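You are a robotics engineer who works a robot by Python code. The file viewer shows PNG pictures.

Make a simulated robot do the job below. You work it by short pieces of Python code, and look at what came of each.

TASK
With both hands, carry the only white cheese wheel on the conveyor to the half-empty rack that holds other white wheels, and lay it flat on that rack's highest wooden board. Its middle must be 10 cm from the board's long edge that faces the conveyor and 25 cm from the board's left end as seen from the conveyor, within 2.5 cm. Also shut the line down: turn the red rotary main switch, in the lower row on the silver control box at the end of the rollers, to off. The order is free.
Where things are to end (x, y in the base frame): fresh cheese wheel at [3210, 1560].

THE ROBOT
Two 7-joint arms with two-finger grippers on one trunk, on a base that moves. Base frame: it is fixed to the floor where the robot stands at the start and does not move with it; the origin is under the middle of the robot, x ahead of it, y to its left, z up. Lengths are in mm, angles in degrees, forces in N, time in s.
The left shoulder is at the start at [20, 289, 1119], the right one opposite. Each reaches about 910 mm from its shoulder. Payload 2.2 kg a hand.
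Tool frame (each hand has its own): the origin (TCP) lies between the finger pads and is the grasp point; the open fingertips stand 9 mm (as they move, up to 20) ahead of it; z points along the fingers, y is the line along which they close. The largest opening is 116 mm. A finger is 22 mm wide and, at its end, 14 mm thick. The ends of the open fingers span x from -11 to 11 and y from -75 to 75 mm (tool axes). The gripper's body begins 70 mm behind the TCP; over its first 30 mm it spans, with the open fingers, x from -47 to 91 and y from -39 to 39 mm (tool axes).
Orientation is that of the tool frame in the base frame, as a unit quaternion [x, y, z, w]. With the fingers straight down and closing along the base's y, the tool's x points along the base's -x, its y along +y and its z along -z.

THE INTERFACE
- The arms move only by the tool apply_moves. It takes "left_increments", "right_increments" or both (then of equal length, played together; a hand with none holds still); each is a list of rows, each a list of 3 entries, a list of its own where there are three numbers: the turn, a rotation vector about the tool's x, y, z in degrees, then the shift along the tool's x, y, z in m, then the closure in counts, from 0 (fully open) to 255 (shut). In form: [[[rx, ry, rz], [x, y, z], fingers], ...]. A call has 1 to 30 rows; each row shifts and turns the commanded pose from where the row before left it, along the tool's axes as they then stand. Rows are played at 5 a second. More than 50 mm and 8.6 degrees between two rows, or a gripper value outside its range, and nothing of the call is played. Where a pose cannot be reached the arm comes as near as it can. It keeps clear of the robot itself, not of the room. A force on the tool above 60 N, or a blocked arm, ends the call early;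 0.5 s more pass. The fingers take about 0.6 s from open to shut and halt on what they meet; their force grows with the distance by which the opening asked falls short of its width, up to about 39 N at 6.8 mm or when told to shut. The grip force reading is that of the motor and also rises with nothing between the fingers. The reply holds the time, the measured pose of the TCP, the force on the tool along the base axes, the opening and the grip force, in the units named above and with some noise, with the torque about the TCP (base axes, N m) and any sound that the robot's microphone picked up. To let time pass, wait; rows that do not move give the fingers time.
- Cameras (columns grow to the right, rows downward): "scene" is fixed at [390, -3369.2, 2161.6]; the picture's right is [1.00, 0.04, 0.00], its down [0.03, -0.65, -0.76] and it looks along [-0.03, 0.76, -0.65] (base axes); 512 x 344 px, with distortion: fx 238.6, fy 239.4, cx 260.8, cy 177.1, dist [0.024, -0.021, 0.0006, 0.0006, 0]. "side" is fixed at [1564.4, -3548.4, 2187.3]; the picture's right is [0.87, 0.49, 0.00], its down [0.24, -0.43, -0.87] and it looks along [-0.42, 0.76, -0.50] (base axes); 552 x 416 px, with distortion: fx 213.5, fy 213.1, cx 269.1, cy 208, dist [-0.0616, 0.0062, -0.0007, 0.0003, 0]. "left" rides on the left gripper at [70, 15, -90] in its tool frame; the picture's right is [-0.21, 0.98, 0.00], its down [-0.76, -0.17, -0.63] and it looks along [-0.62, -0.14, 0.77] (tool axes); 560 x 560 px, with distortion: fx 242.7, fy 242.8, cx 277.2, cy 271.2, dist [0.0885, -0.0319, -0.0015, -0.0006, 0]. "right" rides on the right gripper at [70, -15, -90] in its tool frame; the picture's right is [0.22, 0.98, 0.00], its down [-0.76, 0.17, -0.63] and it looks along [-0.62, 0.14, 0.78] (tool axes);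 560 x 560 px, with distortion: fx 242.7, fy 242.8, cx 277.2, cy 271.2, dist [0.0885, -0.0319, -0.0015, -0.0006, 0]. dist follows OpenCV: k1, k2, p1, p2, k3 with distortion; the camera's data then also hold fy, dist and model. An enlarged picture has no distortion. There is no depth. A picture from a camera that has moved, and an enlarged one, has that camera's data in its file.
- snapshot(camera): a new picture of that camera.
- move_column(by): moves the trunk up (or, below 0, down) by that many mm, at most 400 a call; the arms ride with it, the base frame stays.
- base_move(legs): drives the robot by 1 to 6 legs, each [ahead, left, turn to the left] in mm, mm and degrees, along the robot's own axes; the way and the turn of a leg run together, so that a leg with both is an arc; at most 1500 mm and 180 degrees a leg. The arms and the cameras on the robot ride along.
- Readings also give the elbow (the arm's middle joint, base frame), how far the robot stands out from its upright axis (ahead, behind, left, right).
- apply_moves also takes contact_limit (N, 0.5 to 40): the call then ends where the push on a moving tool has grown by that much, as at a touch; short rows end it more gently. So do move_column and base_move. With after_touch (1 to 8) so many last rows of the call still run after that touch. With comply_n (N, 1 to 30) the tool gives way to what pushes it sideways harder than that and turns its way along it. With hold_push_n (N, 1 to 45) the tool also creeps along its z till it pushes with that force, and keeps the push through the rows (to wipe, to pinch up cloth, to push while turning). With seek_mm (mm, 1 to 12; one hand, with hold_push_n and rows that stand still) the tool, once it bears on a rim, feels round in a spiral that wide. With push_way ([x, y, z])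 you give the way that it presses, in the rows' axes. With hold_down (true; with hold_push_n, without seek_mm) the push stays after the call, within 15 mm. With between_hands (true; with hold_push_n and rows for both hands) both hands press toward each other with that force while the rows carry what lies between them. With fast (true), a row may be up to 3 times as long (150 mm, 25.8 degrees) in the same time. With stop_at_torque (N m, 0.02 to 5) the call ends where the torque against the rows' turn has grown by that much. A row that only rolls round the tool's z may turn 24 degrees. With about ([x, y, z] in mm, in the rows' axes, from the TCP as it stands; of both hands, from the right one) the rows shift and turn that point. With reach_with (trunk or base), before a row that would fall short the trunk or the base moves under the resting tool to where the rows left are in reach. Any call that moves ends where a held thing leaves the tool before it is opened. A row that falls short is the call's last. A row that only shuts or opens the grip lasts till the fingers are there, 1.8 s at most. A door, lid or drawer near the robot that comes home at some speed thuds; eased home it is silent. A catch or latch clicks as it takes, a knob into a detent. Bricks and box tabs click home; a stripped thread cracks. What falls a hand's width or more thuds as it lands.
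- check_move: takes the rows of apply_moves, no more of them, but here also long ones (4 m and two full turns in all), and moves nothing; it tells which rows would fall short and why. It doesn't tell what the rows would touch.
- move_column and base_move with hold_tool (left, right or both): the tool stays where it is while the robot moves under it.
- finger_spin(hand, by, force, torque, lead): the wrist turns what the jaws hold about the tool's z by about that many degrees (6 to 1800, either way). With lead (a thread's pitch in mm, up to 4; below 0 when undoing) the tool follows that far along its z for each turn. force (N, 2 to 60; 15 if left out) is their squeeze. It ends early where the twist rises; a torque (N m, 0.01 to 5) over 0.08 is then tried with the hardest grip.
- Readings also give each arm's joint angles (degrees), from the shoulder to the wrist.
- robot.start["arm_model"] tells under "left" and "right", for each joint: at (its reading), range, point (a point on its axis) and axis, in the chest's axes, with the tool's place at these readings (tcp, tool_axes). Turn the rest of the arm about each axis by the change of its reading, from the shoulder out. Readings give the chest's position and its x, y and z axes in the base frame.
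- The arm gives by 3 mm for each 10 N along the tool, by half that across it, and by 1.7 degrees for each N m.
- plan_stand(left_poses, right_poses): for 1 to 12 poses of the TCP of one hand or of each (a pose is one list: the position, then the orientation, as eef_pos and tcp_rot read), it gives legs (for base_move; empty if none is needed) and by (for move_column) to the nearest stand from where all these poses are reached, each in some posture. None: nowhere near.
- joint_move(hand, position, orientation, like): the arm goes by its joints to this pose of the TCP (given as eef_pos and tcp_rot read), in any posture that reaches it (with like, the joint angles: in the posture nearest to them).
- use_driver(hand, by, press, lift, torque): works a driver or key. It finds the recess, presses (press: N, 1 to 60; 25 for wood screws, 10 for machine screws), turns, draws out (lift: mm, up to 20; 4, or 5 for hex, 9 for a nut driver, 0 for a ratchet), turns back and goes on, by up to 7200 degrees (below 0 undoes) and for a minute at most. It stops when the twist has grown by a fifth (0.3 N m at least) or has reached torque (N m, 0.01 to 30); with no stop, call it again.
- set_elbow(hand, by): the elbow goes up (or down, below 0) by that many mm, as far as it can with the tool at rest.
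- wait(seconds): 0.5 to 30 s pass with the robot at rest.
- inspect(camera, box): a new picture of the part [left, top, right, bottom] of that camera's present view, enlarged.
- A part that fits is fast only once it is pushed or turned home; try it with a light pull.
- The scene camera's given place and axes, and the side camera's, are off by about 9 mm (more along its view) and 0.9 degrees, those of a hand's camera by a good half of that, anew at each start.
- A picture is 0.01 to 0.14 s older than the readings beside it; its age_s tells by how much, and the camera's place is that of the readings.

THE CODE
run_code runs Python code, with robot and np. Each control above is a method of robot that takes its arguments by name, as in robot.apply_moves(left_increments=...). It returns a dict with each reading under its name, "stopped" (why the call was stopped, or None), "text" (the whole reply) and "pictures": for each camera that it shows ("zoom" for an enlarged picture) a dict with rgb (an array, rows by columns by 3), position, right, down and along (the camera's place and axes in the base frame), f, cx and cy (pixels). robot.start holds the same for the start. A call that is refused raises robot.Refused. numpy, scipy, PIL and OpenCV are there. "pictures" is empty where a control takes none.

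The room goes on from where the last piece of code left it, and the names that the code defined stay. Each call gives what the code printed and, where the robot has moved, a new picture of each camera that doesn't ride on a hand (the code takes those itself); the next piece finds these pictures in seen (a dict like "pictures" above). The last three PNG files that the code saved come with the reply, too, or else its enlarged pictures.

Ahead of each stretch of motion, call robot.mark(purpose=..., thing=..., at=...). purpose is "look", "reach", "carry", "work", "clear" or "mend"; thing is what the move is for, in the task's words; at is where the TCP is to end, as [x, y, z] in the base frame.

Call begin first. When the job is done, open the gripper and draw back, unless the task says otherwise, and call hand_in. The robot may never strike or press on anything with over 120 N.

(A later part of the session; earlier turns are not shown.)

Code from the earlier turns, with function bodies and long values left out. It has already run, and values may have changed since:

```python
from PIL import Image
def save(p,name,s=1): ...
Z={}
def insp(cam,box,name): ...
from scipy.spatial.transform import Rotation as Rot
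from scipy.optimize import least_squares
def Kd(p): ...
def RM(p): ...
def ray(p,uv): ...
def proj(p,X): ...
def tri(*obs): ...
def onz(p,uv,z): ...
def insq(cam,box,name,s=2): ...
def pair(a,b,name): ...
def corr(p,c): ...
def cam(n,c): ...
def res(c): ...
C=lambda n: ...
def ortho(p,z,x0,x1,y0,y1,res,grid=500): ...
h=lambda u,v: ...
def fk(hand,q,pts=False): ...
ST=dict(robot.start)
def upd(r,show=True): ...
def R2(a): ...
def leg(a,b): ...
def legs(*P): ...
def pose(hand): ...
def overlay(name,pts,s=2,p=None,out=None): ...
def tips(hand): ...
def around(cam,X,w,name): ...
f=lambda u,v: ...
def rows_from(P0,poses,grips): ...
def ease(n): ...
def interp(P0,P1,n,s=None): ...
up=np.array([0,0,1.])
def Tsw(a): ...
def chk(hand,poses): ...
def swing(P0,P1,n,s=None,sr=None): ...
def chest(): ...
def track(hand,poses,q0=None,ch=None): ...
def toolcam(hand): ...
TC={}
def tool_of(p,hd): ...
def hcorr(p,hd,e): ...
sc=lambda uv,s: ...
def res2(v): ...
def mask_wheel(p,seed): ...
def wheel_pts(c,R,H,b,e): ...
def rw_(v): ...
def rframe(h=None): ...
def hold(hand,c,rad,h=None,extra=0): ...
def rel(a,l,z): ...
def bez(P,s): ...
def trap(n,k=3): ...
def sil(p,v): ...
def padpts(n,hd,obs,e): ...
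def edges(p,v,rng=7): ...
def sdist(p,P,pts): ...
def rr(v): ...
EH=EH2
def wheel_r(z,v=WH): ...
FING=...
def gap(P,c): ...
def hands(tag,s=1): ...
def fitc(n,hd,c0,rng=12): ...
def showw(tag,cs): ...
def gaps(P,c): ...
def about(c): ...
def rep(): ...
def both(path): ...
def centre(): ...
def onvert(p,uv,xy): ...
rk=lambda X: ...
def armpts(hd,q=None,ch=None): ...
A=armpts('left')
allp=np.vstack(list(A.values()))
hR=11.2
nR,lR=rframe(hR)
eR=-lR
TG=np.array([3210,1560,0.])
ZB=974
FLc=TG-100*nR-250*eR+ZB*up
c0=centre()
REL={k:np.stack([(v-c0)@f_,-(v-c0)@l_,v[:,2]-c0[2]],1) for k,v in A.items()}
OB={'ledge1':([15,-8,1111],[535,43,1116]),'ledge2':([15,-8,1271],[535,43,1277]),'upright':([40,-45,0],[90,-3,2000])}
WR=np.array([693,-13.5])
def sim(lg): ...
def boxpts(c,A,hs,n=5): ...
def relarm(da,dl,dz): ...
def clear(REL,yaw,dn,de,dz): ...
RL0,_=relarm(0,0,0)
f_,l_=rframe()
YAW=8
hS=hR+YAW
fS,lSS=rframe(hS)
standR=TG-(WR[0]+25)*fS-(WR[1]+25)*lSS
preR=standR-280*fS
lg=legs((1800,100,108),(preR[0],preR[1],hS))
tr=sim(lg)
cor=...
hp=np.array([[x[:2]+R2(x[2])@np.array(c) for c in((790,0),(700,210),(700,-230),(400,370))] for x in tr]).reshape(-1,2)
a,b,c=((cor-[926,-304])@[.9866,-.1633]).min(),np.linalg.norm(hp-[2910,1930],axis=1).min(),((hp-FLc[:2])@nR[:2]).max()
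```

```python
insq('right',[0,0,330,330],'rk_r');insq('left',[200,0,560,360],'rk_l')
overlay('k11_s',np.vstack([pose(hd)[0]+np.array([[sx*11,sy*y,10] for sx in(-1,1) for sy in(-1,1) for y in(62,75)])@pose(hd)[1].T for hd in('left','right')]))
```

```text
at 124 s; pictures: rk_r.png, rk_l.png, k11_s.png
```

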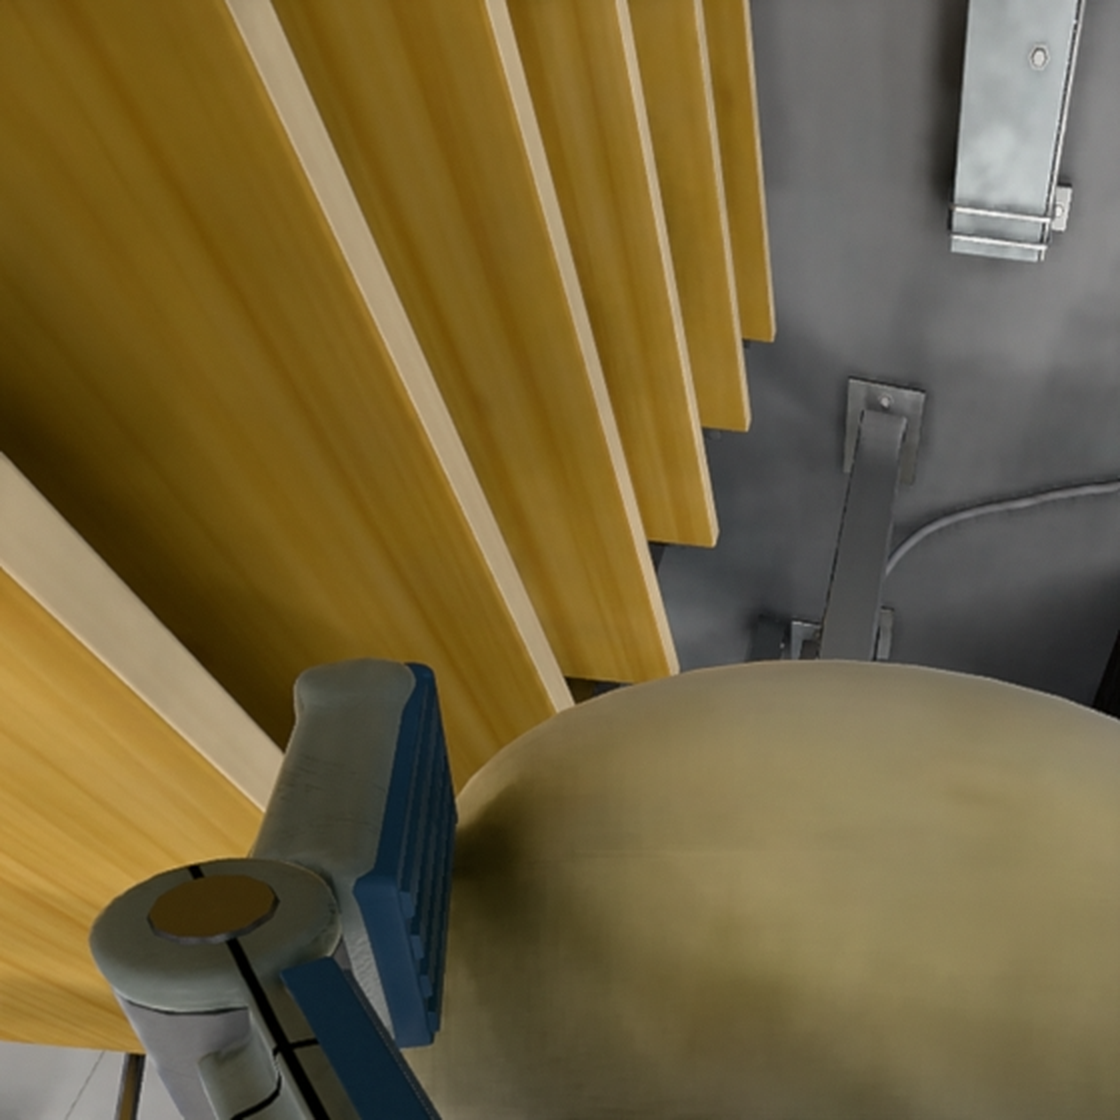

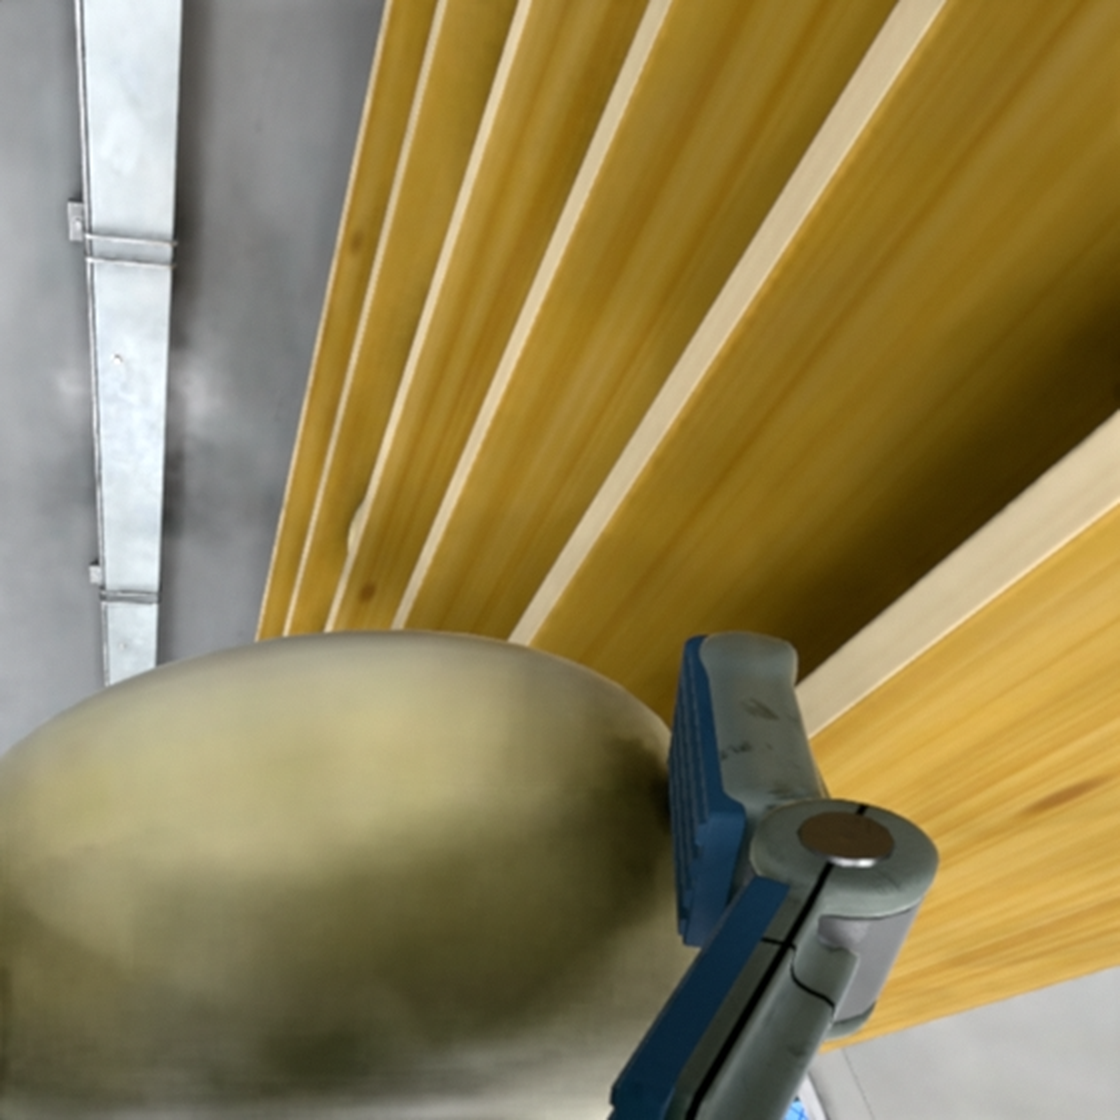

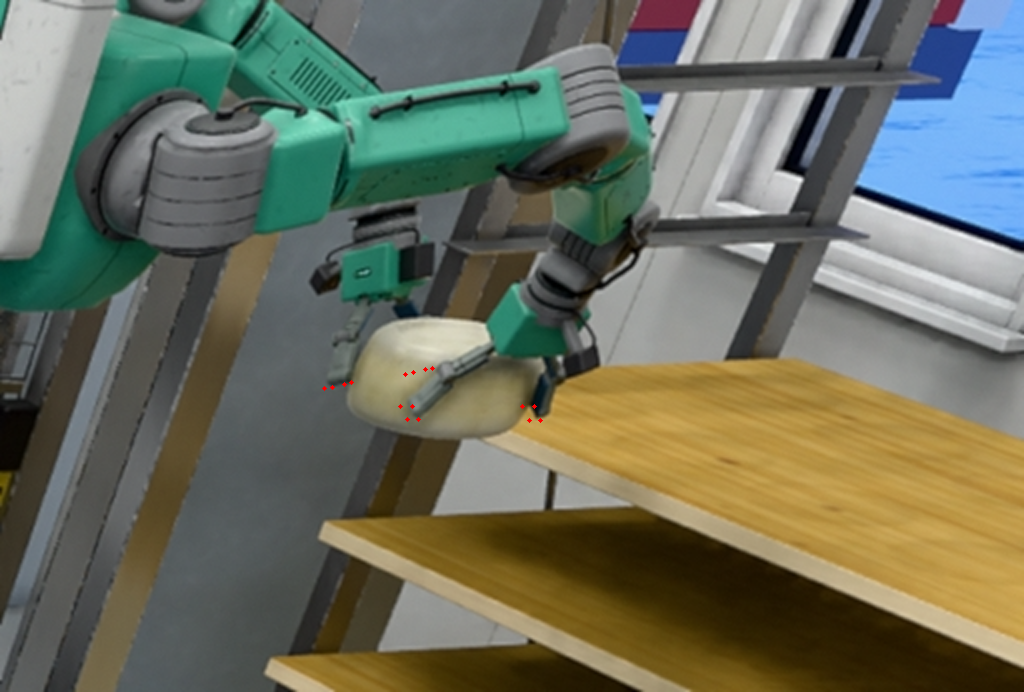

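```python
front={'rk_r':[(0,0,(0,568)),(0,0,(265,812)),(0,1,(0,452)),(0,1,(282,752)),(1,0,(226,0)),(1,0,(557,712)),(1,1,(270,0)),(1,1,(576,706)),(2,0,(486,0)),(2,0,(668,675)),(2,1,(508,0)),(2,1,(680,672)),(3,0,(616,0)),(3,0,(712,546)),(4,0,(695,0)),(4,0,(746,431)),(5,0,(745,0)),(5,0,(772,342))],
'rk_l':[(0,0,(1119,501)),(0,0,(810,738)),(0,1,(1119,411)),(0,1,(797,686)),(1,0,(947,0)),(1,0,(528,645)),(1,1,(899,0)),(1,1,(508,640)),(2,0,(671,0)),(2,0,(403,628)),(2,1,(648,0)),(2,1,(392,628)),(3,0,(532,0)),(3,0,(333,629)),(4,0,(446,0)),(4,0,(289,634)),(5,0,(390,0)),(5,0,(259,639))]}
ends={'rk_r':[(0,(0,1041)),(0,(143,1053)),(2,(563,678)),(2,(630,683)),(3,(648,541)),(3,(712,546)),(4,(746,431)),(5,(772,342))]}
def lineres(p,uv,X,d):
    o,v=ray(p,sc(uv,2));n_=np.cross(X-o,d);return (n_/np.linalg.norm(n_))@v*1000
def rres(v):
    c=np.array(v[:3]);n_,l_=rframe(v[3]);pit,th=v[4:6];r=[]
    cams={'rk_r':hcorr(Z['rk_r'],'right',EH['right']+v[6:12]),'rk_l':hcorr(Z['rk_l'],'left',EH['left']+v[12:18])}
    for nme,ob in front.items():
        for k,lo,uv in ob: r.append(lineres(cams[nme],uv,c-(k*pit+lo*th)*up,l_)/1.5)
    for nme,ob in ends.items():
        for k,uv in ob: r.append(lineres(cams[nme],uv,c-k*pit*up,n_)/1.5)
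    p=C('rack2_s')
    for k,uv in enumerate(((288,208),(231,364),(173,509),(118,650))): r+=list((proj(p,c-k*pit*up)[0]+v[18:20]-sc(uv,2))/.7)
    r+=list((v[18:20]-[2.5,-1])/1)+[(v[3]-11.2)/.2]+list(v[6:18]/np.array([.3,.3,.3,2,2,2]*2))
    return np.array(r)
s=least_squares(rres,np.r_[FLc,11.2,160.5,20,np.zeros(12),2.5,-1]);print(s.x,'\n',s.fun,'\n',np.sqrt(np.diag(np.linalg.inv(s.jac.T@s.jac)))[:6])
RK=s.x;FL2=RK[:3];nR,lR=rframe(RK[3]);eR=-lR;TG2=FL2+100*nR+250*eR;print('target',TG2)
rk=lambda X:np.array([(X-FL2)@nR,(X-FL2)@eR,X[2]])
pr_=hcorr(Z['rk_r'],'right',EH['right']+RK[6:12]);pl_=hcorr(Z['rk_l'],'left',EH['left']+RK[12:18])
print('rail',[rk(onz(pr_,sc(uv,2),z)) for uv,z in(((1073,186),3),((1068,231),3),((1085,0),10),((1078,0),55))],[rk(onz(pl_,sc(uv,2),z)) for uv,z in(((68,202),3),((69,240),3),((76,0),10))])
un=lambda u,v:(559-((u%700+.5)/1.25-.5),559-((v+.5)/1.25-.5))
bx=np.r_[ST['robot x, y, heading'][:2],0];f_,l_=rframe(18.1)
for hd,e,uv in(('left',RK[12:18],(546,652)),('right',RK[6:12],(867,642))):
    X=onz(hcorr(Z[hd+'9'],hd,EH[hd]+e),un(*uv),40);print('wheel front',rk(X),(X-bx)@f_,(X-bx)@l_)
print('wheel centre',rk(centre()))
```

```text
[3066.97 1785.75  972.81   11.36  160.45   19.36   -0.15   -0.04    0.1     1.03   -1.      0.36   -0.04    0.02    0.64   -0.21    0.09   -0.4     3.17
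   -0.55] 
 [ 0.29 -0.93  0.28 -0.06 -0.26 -1.08  0.28 -1.    0.88  2.13 -0.06  0.34  0.22  0.94 -1.16 -0.5  -0.9   0.19 -0.05 -0.03  0.53 -0.2  -0.06 -0.84 -0.38 -0.88
  0.54  1.12 -0.23  0.95  0.58  1.11 -0.78  0.33 -0.94 -0.75 -0.18  0.06 -2.12 -0.72 -0.42  1.    2.28 -0.38  0.8   0.67 -1.05 -1.03 -0.3   0.24  0.08 -0.19
  0.67  0.45  0.79 -0.49 -0.12  0.34  0.51 -0.5   0.18 -0.12  0.08  2.13 -0.1   0.05 -0.2 ] 
 [1.73 3.58 1.3  0.14 0.67 0.36]
target [3214.24 1560.33  972.81]
rail [array([-297.57,   99.88,    3.  ]), array([-300.94,   60.13,    3.  ]), array([-277.66,  237.57,   10.  ]), array([-268.23,  248.3 ,   55.  ])] [array([-295.73,  636.81,    3.  ]), array([-297.33,  676.18,    3.  ]), array([-275.54,  464.15,   10.  ])]
wheel front [-592.49  595.21   40.  ] 266.93128898086593 -215.5850576265967
wheel front [-634.88  161.29   40.  ] 275.7731457437688 220.31217366858226
wheel centre [-192.48  343.16 1060.05]
at 124 s; pictures: none, as the robot has not moved
```

```python
TG=np.array([3212,1560,0.]);ZB=973
f_,l_=rframe(18.1)
cnow=(tool_of(Z['left9'],'left')[0]+tool_of(Z['right9'],'right')[0]+pose('left')[0]+pose('right')[0])/4+16.5*f_
d=TG-cnow;lg=[[round(float(d@f_-25),1),round(float(d@l_-25),1),0]];print(cnow,lg)
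r=upd(robot.base_move(legs=lg,contact_limit=12));rep();print('wheel centre',rk(centre()))
hands('10',1.25);around('side',centre()+60*up,54,'k12_d');around('scene',centre()+60*up,60,'k12_s');
```

```text
[2945.55 1411.13 1053.54] [[274.5, 33.7, 0]]
t: 130.9
left_eef_pos: [3153.3, 1592.1, 1055.3]
left_tcp_rot: [0.486, 0.85, -0.102, 0.175]
left_force: [0.4, 0.7, -0.3]
left_wrist_torque: [0.01, -0.01, -0.04]
left_width: 113.0
left_grip_force: 0.1
left_joint angles: [102.8, 2.2, 36.7, 53.1, -19.3, -46.4, -60.2]
left_elbow: [2802.5, 1709.2, 1397.8]
right_eef_pos: [3199.0, 1449.1, 1052.6]
right_tcp_rot: [0.721, -0.665, -0.15, -0.127]
right_force: [0.4, 0.4, 0.5]
right_wrist_torque: [-0.01, 0.02, 0.0]
right_width: 114.3
right_grip_force: 0.0
right_joint angles: [100.2, 7.8, 45.8, 54.3, -32.7, -49.0, -54.6]
right_elbow: [2990.3, 1141.9, 1378.8]
trunk travel left (down, up): [-482.0, 8.0]
robot x, y, heading: [2535.0, 1323.8, 18.1]
stands out: [753.0, 290.0, 364.0, 400.0]
chest position: [2535.4, 1325.6, 1338.4]
chest axes: [[0.9507, 0.31, -0.0062], [-0.31, 0.9508, 0.0002], [0.0059, 0.0017, 1.0]]
heard: thud
FL [ 0.6   0.54 -0.3 ] FR [0.5  0.26 0.5 ] sum [1.1 0.8 0.2] | L-R [  0.99 150.12   2.7 ] mid [3176.15 1520.6  1053.95] mid rel [ 670.56  -12.13 1053.95]
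wheel centre [  71.71  279.46 1060.95]
at 131 s; pictures: scene, side, hands10.png, k12_d.png, k12_s.png
```

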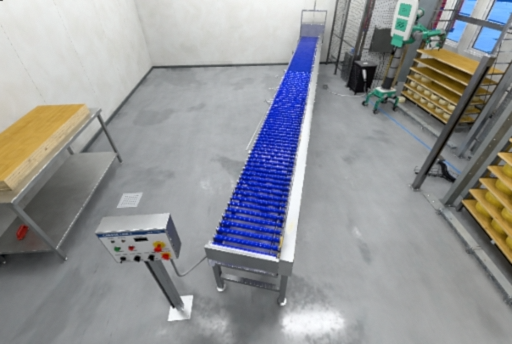

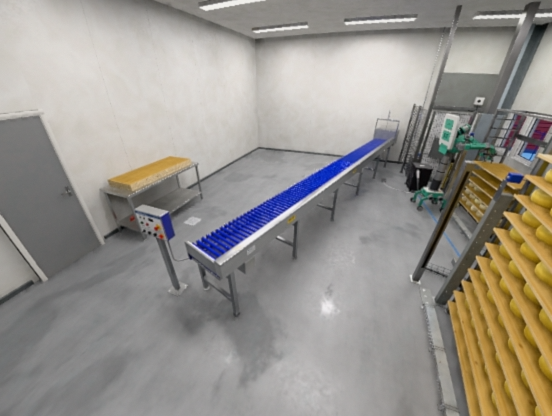

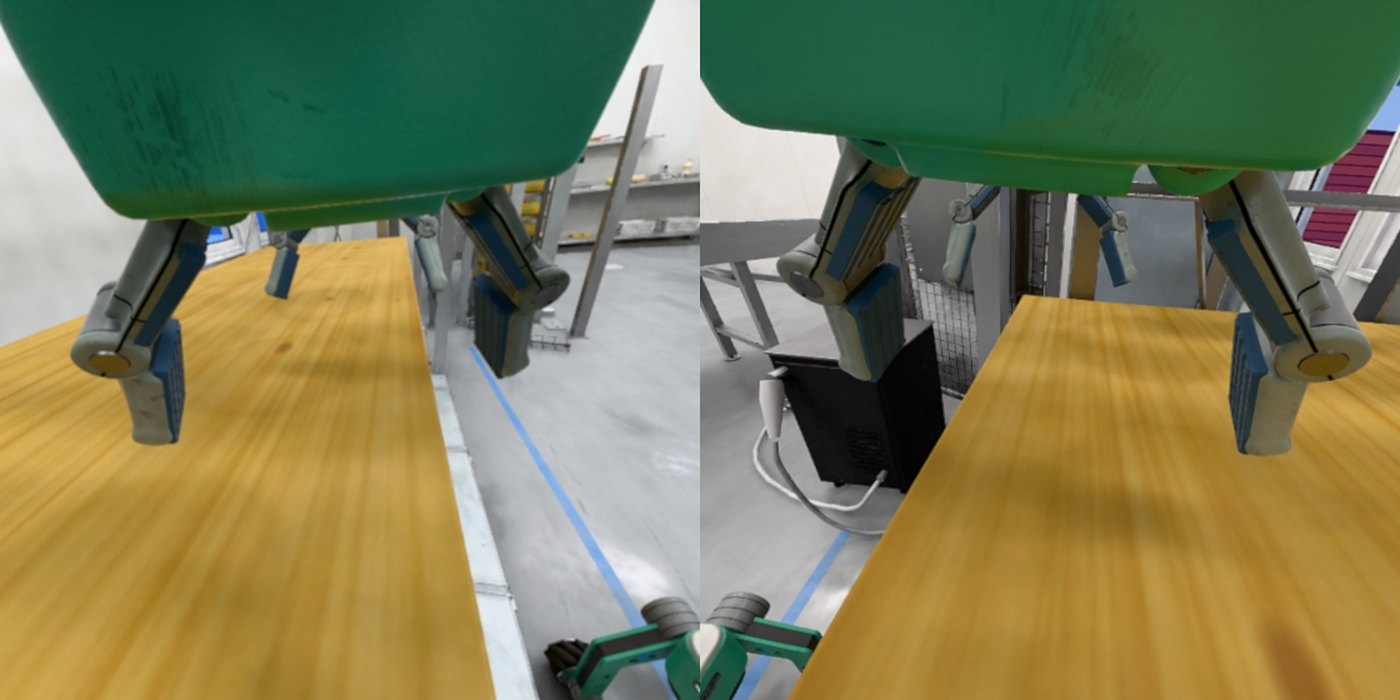

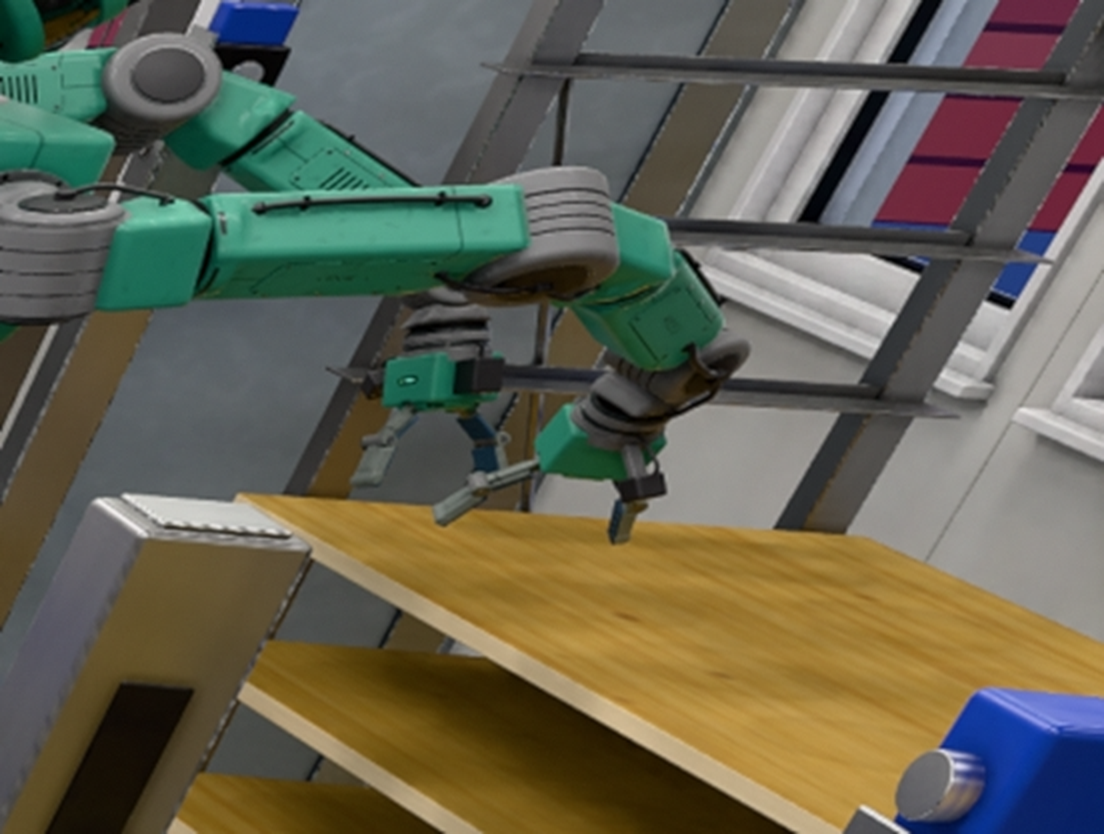

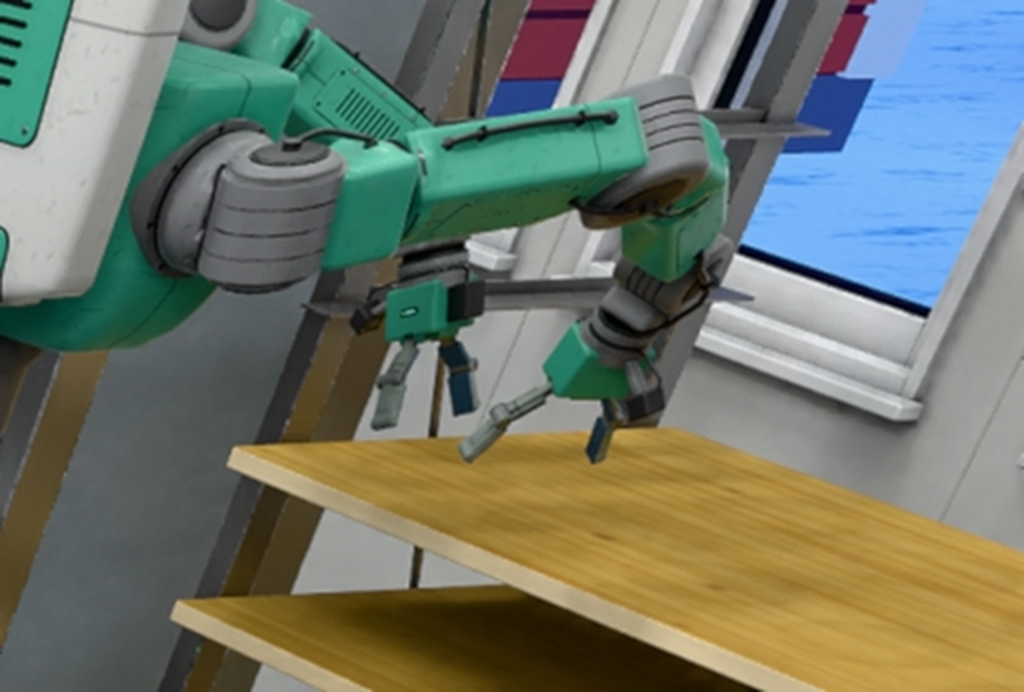

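```python
print(r['stopped'])
insq('scene',[355,75,455,145],'f1_s');insq('side',[400,175,490,245],'f1_d')
save(robot.snapshot(camera='scene')['pictures']['scene'],'a.png',2.5)
```

```text
None
at 131 s; pictures: f1_s.png, f1_d.png, a.png
```

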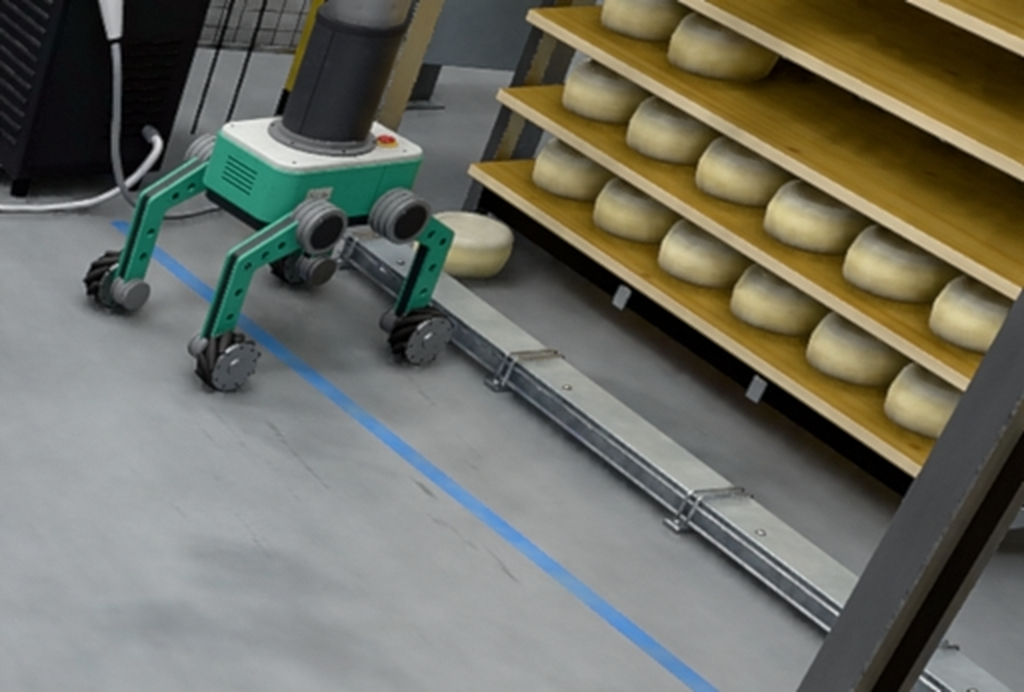

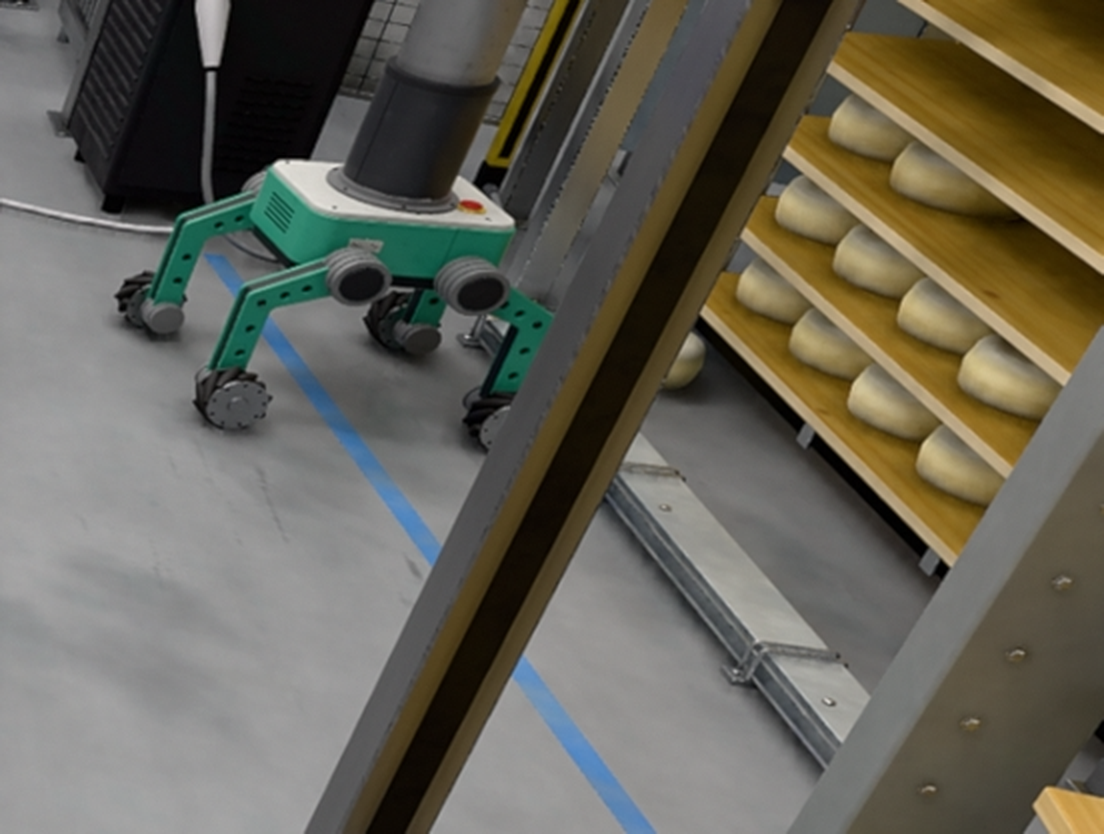

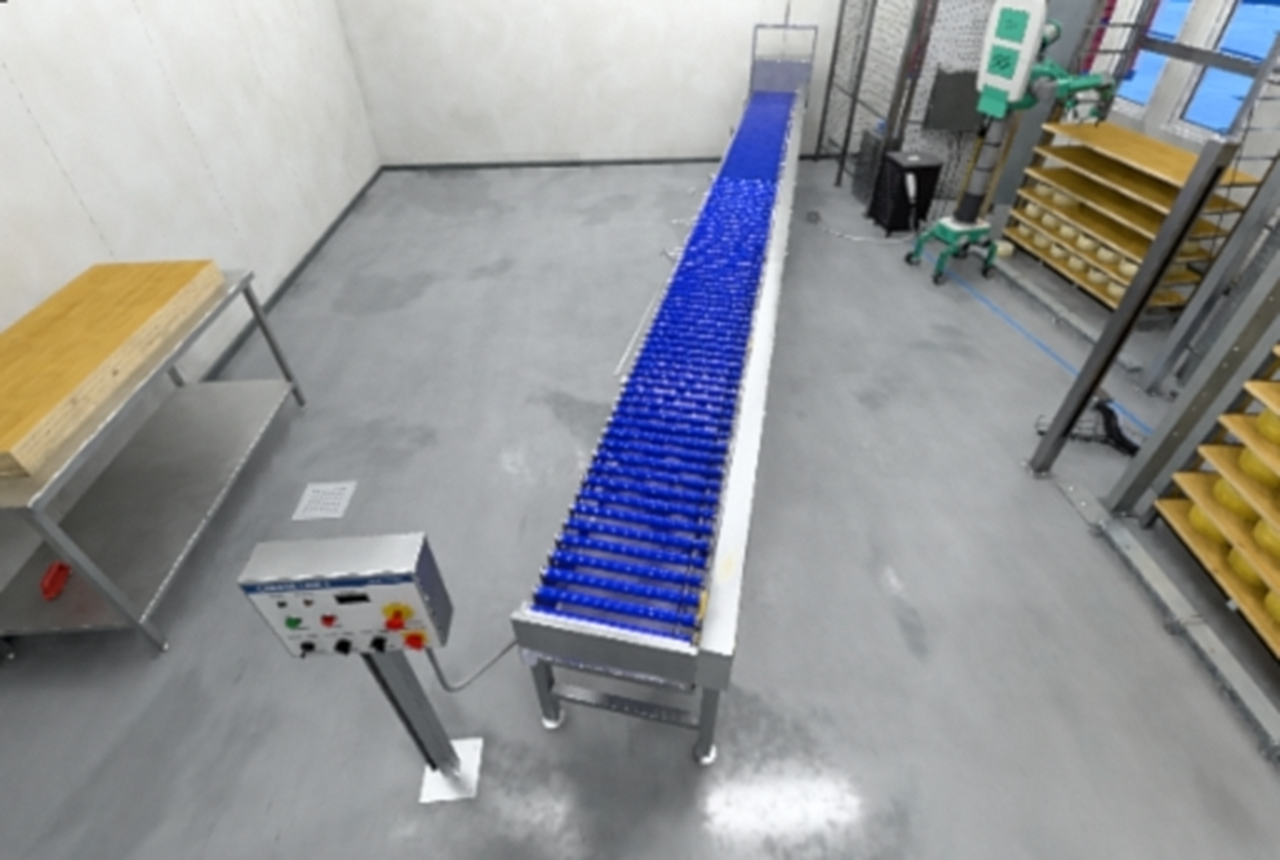

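```python
def CS(n):
    p=dict(C(n));k=p['f']/Z['rack2_s']['f'];p['cx']=p['cx']+RK[18]*k;p['cy']=p['cy']+RK[19]*k;return p
insq('scene',[378,84,418,112],'f2_s')
print('wheel top',rk(onz(CS('f1_s'),sc((465,231),2),76)))
for nme,uv,z in (('rail end back',(950,252),55),('rail end front',(1039,262),55),('rail back',(968,0),55),('plate E',(848,378),5),('plate W',(926,391),5),('plate NE',(843,472),5),('plate NW',(915,484),5),('post SE',(862,412),8),('post SW',(907,419),8),('p2',(792,622),5),('p2b',(893,609),5),('cable',(1119,486),5),('cable',(1000,505),5),('cable',(930,527),5)):
    print(nme,rk(onz(pr_,sc(uv,2),z)))
print('plate W tri',[rk(tri((pr_,sc(a,2)),(CS('bump_s'),sc(b,2)))[0]) for a,b in(((926,391),(230,151)),((848,378),(260,148)),((915,484),(215,135)),((1039,262),(238,159)),((950,252),(266,157)))])
def ortho_rack(p,z,n0,n1,e0,e1,res):
    q=dict(p);A=np.array([nR,-eR,up]);q['position']=A@(np.array(p['position'])-np.r_[FL2[:2],0])
    for k in('right','down','along'):q[k]=A@np.array(p[k])
    return ortho(q,z,n0,n1,-e1,-e0,res,grid=100)
Image.fromarray(ortho_rack(hcorr(Z['right9'],'right',EH['right']+RK[6:12]),0,-1100,200,-700,600,1.3)).save('m4.png')
im=Z['bump_s']['rgb'][20:110,60:190];save({'rgb':im},'crop.png',8)
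```

```text
wheel top [-45.25 117.33  76.  ]
rail end back [-175.51   49.36   55.  ]
rail end front [-271.24   50.62   55.  ]
rail back [-173.4   239.02   55.  ]
plate E [ -58.66 -123.78    5.  ]
plate W [-158.43 -128.2     5.  ]
plate NE [ -50.1  -253.39    5.  ]
plate NW [-151.86 -258.86    5.  ]
post SE [ -76.89 -163.35    8.  ]
post SW [-136.14 -165.48    8.  ]
p2 [  41.24 -538.65    5.  ]
p2b [-128.61 -486.79    5.  ]
cable [-435.21 -225.93    5.  ]
cable [-275.51 -276.12    5.  ]
cable [-178.03 -325.18    5.  ]
plate W tri [array([-158.41, -134.18,   -4.63]), array([ -58.81, -125.24,    3.28]), array([-149.28, -256.7 ,    2.52]), array([-267.76,   55.84,   58.21]), array([-171.83,   55.4 ,   58.84])]
at 131 s; pictures: f2_s.png, m4.png, crop.png
```

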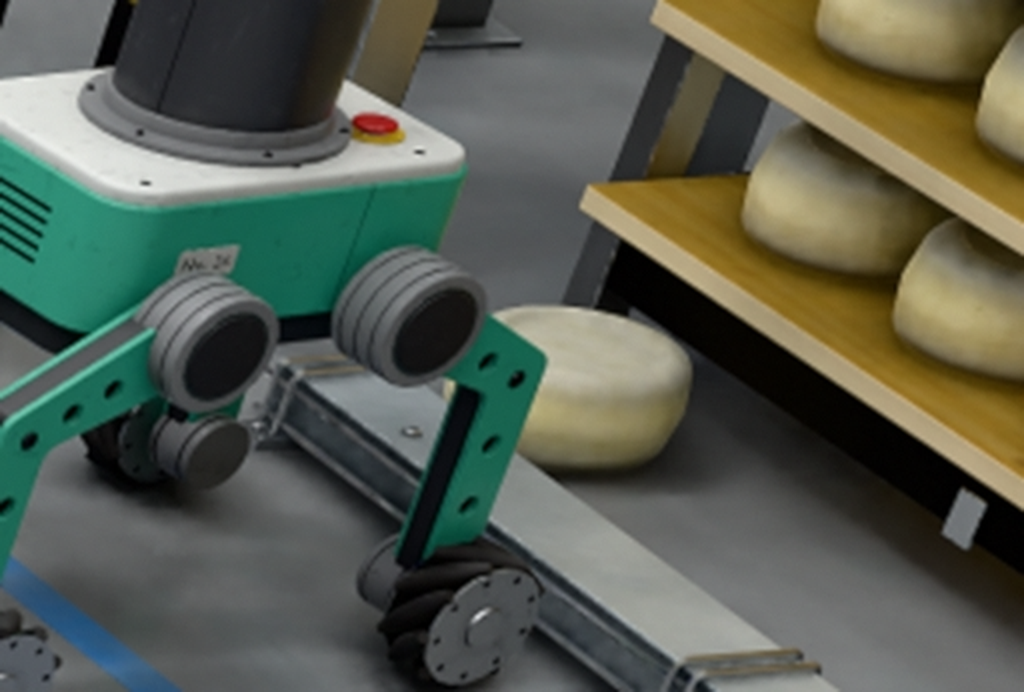

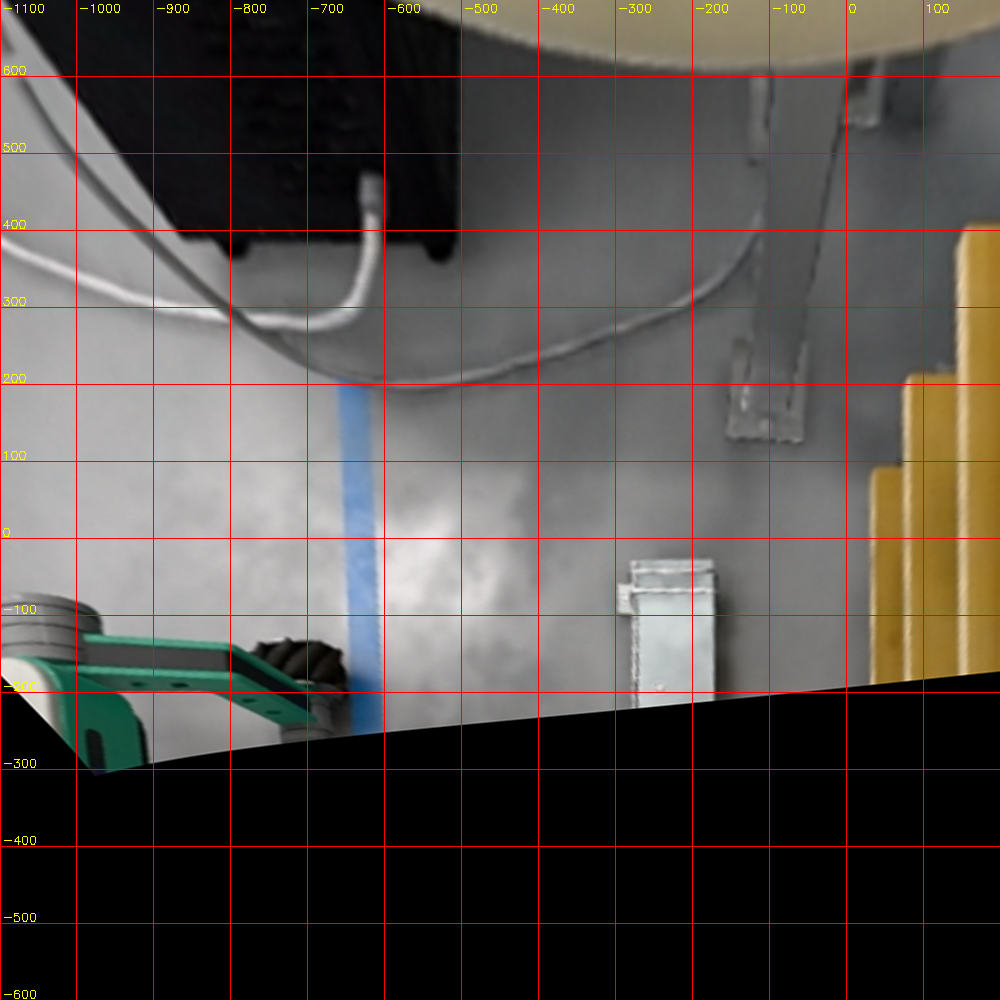

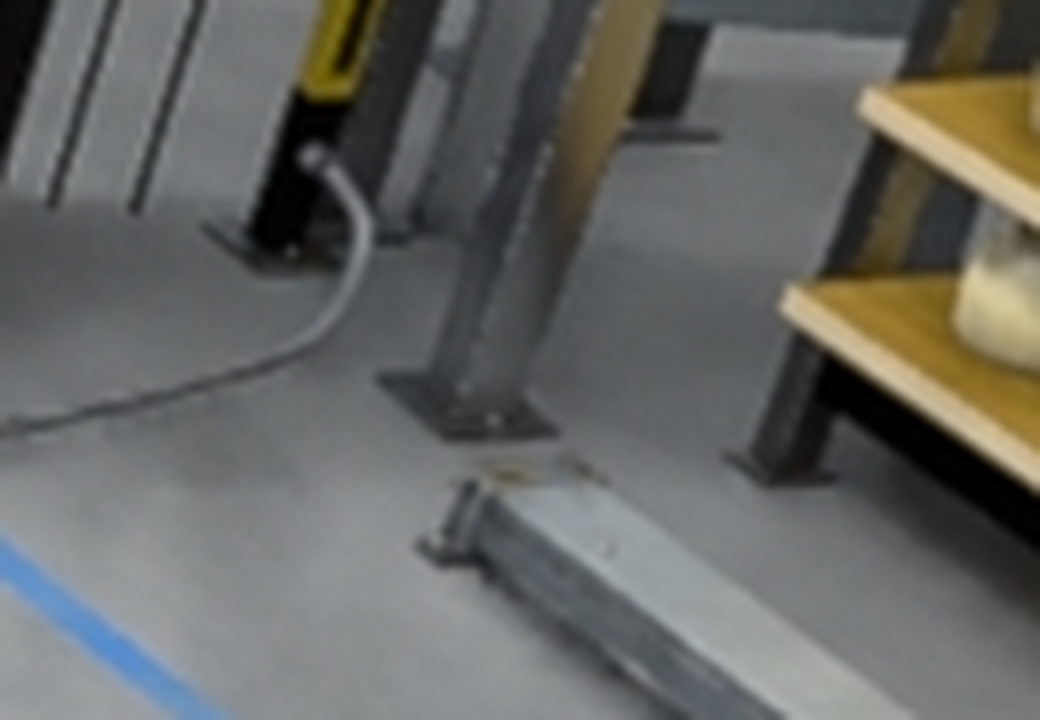

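```python
def hold2(hand,c,rad,th,ps=0,ph=0,h=None,extra=0):
    f_,l_=rframe(h);sg=1 if hand=='left' else -1;ps,th=np.radians(ps),np.radians(th)
    p=np.sin(ps)*f_-sg*np.cos(ps)*l_;z=np.sin(th)*p-np.cos(th)*up;x=-(np.cos(th)*p+np.sin(th)*up)
    T=Rot.from_rotvec(-l_*np.radians(ph)).as_matrix()@np.stack([x,np.cross(z,x),z],1)
    return np.array(c)-rad*p+sg*extra*l_,T
def aspose(P): return P[0].round(1).tolist()+Rot.from_matrix(P[1]).as_quat().round(4).tolist()
import time
for a,th,z in((315,15,46),(300,15,46),(290,8,46),(300,20,46),(330,15,52)):
    t0=time.time()
    Ps={hd:hold2(hd,rel(a,0,z),100,th) for hd in('left','right')}
    print(a,th,z,robot.check_move(**{hd+'_increments':rows_from(pose(hd),[Ps[hd]],[110]) for hd in Ps})['text'],round(time.time()-t0,1))
Ps={hd:hold2(hd,rel(310,0,46),100,15) for hd in('left','right')}
print(robot.plan_stand(left_poses=[aspose(Ps['left'])],right_poses=[aspose(Ps['right'])])['text'])
```

```text
315 15 46 left hand would fall short: row 1 (row 1: the arm is stretched; short by 673.0 mm and 10.0 degrees; no clear posture reaches the last pose from here; with reach_with the robot looks for a place from which the rows are in reach)
right hand would fall short: row 1 (row 1: the arm is stretched; short by 669.0 mm and 10.0 degrees; no clear posture reaches the last pose from here; with reach_with the robot looks for a place from which the rows are in reach) 5.6
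300 15 46 left hand would fall short: row 1 (row 1: the arm is stretched; short by 667.0 mm and 9.0 degrees; no clear posture reaches the last pose from here; with reach_with the robot looks for a place from which the rows are in reach)
right hand would fall short: row 1 (row 1: the arm is stretched; short by 661.0 mm and 9.0 degrees; no clear posture reaches the last pose from here; with reach_with the robot looks for a place from which the rows are in reach) 6.1
290 8 46 left hand would fall short: row 1 (row 1: the arm is stretched; short by 661.0 mm and 12.0 degrees; no clear posture reaches the last pose from here; with reach_with the robot looks for a place from which the rows are in reach)
right hand would fall short: row 1 (row 1: the arm is stretched; short by 656.0 mm and 12.0 degrees; no clear posture reaches the last pose from here; with reach_with the robot looks for a place from which the rows are in reach) 8.1
300 20 46 left hand would fall short: row 1 (row 1: the arm is stretched; short by 667.0 mm and 8.0 degrees; no clear posture reaches the last pose from here; with reach_with the robot looks for a place from which the rows are in reach)
right hand would fall short: row 1 (row 1: the arm is stretched; short by 663.0 mm and 8.0 degrees; no clear posture reaches the last pose from here; with reach_with the robot looks for a place from which the rows are in reach) 7.3
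330 15 52 left hand would fall short: row 1 (row 1: the arm is stretched; short by 672.0 mm and 10.0 degrees; no clear posture reaches the last pose from here; with reach_with the robot looks for a place from which the rows are in reach)
right hand would fall short: row 1 (row 1: the arm is stretched; short by 670.0 mm and 10.0 degrees; no clear posture reaches the last pose from here; with reach_with the robot looks for a place from which the rows are in reach) 7.8
legs: None
by: None
at 131 s; pictures: scene, side
```

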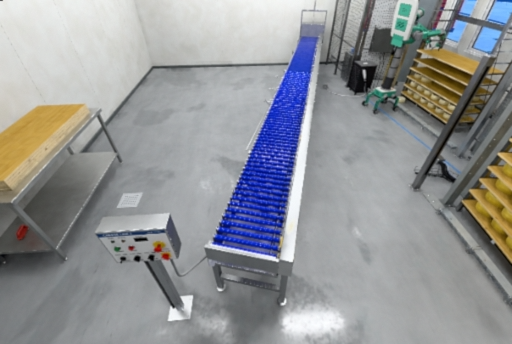

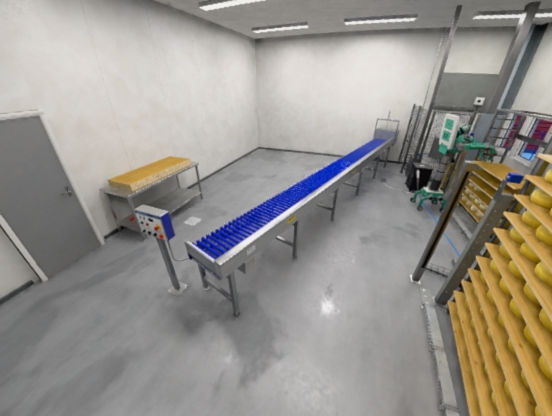

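```python
def short(t): 
    import re
    return ' | '.join(re.sub(r'; (no clear|another|with reach).*','',l).replace('hand would fall short','') for l in t.split('\n'))
DZ=482
for a,th,z in((280,15,46),(300,15,46),(315,15,46),(330,15,46),(345,15,46)):
    Ps={hd:[hold2(hd,rel(560,0,760),110,th),hold2(hd,rel(a,0,z+DZ+80),110,th),hold2(hd,rel(a,0,z+DZ+20),100,th),hold2(hd,rel(a,0,z+DZ),100,th)] for hd in('left','right')}
    cp,cR=chest();P=Ps['left'][-1];w=P[0]-208*P[1][:,2]
    print(a,th,z,round(np.linalg.norm(w-(cp+cR@[16.2,288.5,1.1]))),short(robot.check_move(**{hd+'_increments':rows_from(pose(hd),Ps[hd],[110]*4) for hd in Ps})['text']))
```

```text
280 15 46 678 every row is in reach
300 15 46 686 every row is in reach
315 15 46 693 every row is in reach
330 15 46 699 every row is in reach
345 15 46 706 every row is in reach
at 131 s; pictures: scene, side
```

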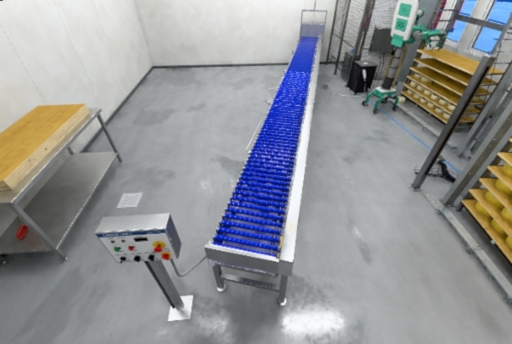

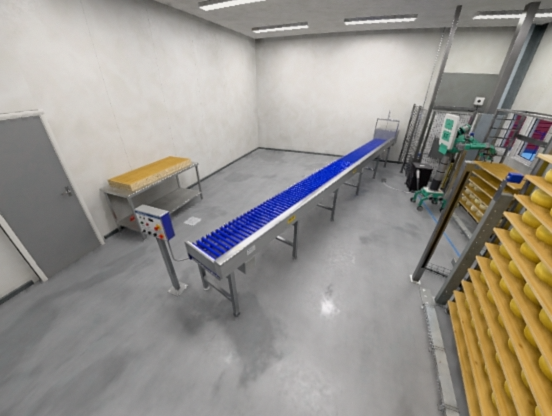

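```python
n=22;s_=trap(n,3);paths={};f_,l_=rframe()
for hd in('left','right'):
    A=pose(hd);B=hold2(hd,rel(370,0,DZ+270),125,15)
    ori=swing(A,B,n,s=np.r_[np.zeros(5),trap(n-5,2)])
    cp_=[A[0],A[0]-300*f_,B[0]+200*up+20*f_,B[0]]
    fine=np.array([bez(cp_,k) for k in np.linspace(0,1,400)]);L=np.r_[0,np.cumsum(np.linalg.norm(np.diff(fine,axis=0),axis=1))]
    paths[hd]=[(bez(cp_,np.interp(k*L[-1],L,np.linspace(0,1,400))),o[1]) for k,o in zip(s_,ori)]
    print(hd,[(round(float(((P[0]+FING@P[1].T-FL2)@nR).max())),round(float((P[0]+FING@P[1].T)[:,2].min()))) for P in paths[hd]])
    print(track(hd,paths[hd])[[5,10,15,21]])
RW={hd+'_increments':rows_from(pose(hd),paths[hd],[0]*n) for hd in paths}
ck=robot.check_move(**RW)['text'];print(ck)
if ck.startswith('every'):
    robot.mark(purpose='mend',thing='white cheese wheel',at=(np.r_[FL2[:2],40]-45*nR+117*eR).round().tolist())
    r=upd(robot.apply_moves(**RW));print('elbows',rk(np.array(ST['left_elbow'])),rk(np.array(ST['right_elbow'])))
```

```text
left [(115, 1041), (102, 1041), (81, 1041), (54, 1039), (28, 1037), (1, 1034), (-26, 1029), (-52, 1021), (-77, 1012), (-100, 998), (-121, 981), (-138, 961), (-151, 937), (-160, 912), (-166, 886), (-171, 860), (-174, 833), (-177, 806), (-180, 780), (-182, 760), (-183, 746), (-184, 739)]
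[[115.66   6.61  31.24  88.76 -21.59 -24.47 -51.84   0.01]
 [119.46   2.23  23.17 111.44 -24.28  -3.98 -48.83   0.  ]
 [104.34  -3.6   14.84 108.24 -27.28   8.35 -51.94   0.  ]
 [ 86.18  -6.39  10.71  91.11 -30.04   7.64 -54.6    0.07]]
right [(133, 1038), (119, 1038), (99, 1037), (73, 1036), (46, 1034), (20, 1030), (-6, 1026), (-32, 1019), (-56, 1010), (-79, 997), (-99, 980), (-115, 960), (-127, 937), (-135, 911), (-141, 886), (-144, 859), (-147, 833), (-149, 806), (-151, 779), (-153, 759), (-154, 746), (-155, 739)]
[[112.73  13.75  36.92  89.6  -37.92 -28.41 -41.21   0.01]
 [118.87   5.81  23.59 112.03 -43.24  -5.7  -32.27   0.01]
 [105.02  -6.22  11.89 108.31 -43.76  10.26 -33.28   0.01]
 [ 86.74  -9.38   7.16  91.23 -45.81   9.93 -35.74   0.07]]
every row is in reach
t: 136.2
left_eef_pos: [2845.4, 1556.6, 750.8]
left_tcp_rot: [0.581, 0.803, -0.077, 0.105]
left_force: [-0.4, 1.3, -0.5]
left_wrist_torque: [-0.01, -0.01, 0.0]
left_width: 113.0
left_grip_force: 0.1
left_joint angles: [86.6, -6.8, 10.2, 92.0, -30.3, 8.5, -53.7]
left_elbow: [2814.7, 1666.5, 1288.5]
right_eef_pos: [2923.6, 1319.5, 753.1]
right_tcp_rot: [0.801, -0.584, -0.106, -0.077]
right_force: [0.4, -0.4, -0.2]
right_wrist_torque: [-0.03, -0.03, 0.02]
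right_width: 114.3
right_grip_force: 0.0
right_joint angles: [87.2, -9.6, 7.3, 92.2, -42.9, 10.3, -38.1]
right_elbow: [2955.2, 1226.6, 1290.6]
left joints allow a turn about the tool's z of: [90.0, -360.0]
right joints allow a turn about the tool's z of: [360.0, -60.0]
trunk travel left (down, up): [-482.0, 8.0]
robot x, y, heading: [2534.9, 1323.9, 18.1]
stands out: [459.0, 291.0, 352.0, 355.0]
chest position: [2534.7, 1325.5, 1337.1]
chest axes: [[0.9507, 0.3099, -0.0044], [-0.3099, 0.9508, -0.0001], [0.0042, 0.0015, 1.0]]
elbows [-270.81   67.23 1288.5 ] [-219.69  526.18 1290.6 ]
at 136 s; pictures: scene, side
```

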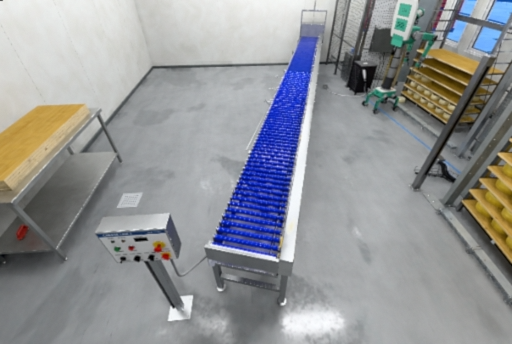

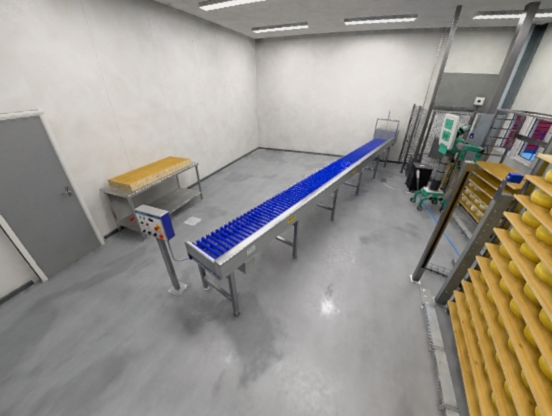

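```python
hands('11',1.25)
r=upd(robot.move_column(by=-400),False);print(r['stopped'])
r=upd(robot.move_column(by=-82))
hands('12',1.25)
insq('scene',[350,45,440,120],'f3_s');
```

```text
None
t: 143.1
left_eef_pos: [2845.8, 1557.9, 271.7]
left_tcp_rot: [0.581, 0.803, -0.077, 0.105]
left_force: [0.5, 0.4, 0.4]
left_wrist_torque: [0.01, 0.02, -0.03]
left_width: 113.0
left_grip_force: 0.0
left_joint angles: [86.8, -6.6, 10.5, 92.0, -30.1, 8.2, -54.1]
left_elbow: [2815.7, 1666.9, 806.7]
right_eef_pos: [2923.2, 1320.4, 272.1]
right_tcp_rot: [0.801, -0.584, -0.106, -0.077]
right_force: [0.0, 0.1, 0.5]
right_wrist_torque: [0.01, 0.05, -0.01]
right_width: 114.3
right_grip_force: 0.0
right_joint angles: [87.6, -10.0, 6.9, 92.2, -45.3, 10.5, -35.3]
right_elbow: [2956.6, 1229.4, 809.7]
trunk travel left (down, up): [0.0, 490.0]
robot x, y, heading: [2534.9, 1323.9, 18.1]
stands out: [457.0, 291.0, 352.0, 355.0]
chest position: [2531.4, 1323.3, 854.5]
chest axes: [[0.9507, 0.3099, -0.0043], [-0.3099, 0.9508, -0.0001], [0.0041, 0.0014, 1.0]]
at 143 s; pictures: scene, side, hands11.png, hands12.png, f3_s.png
```

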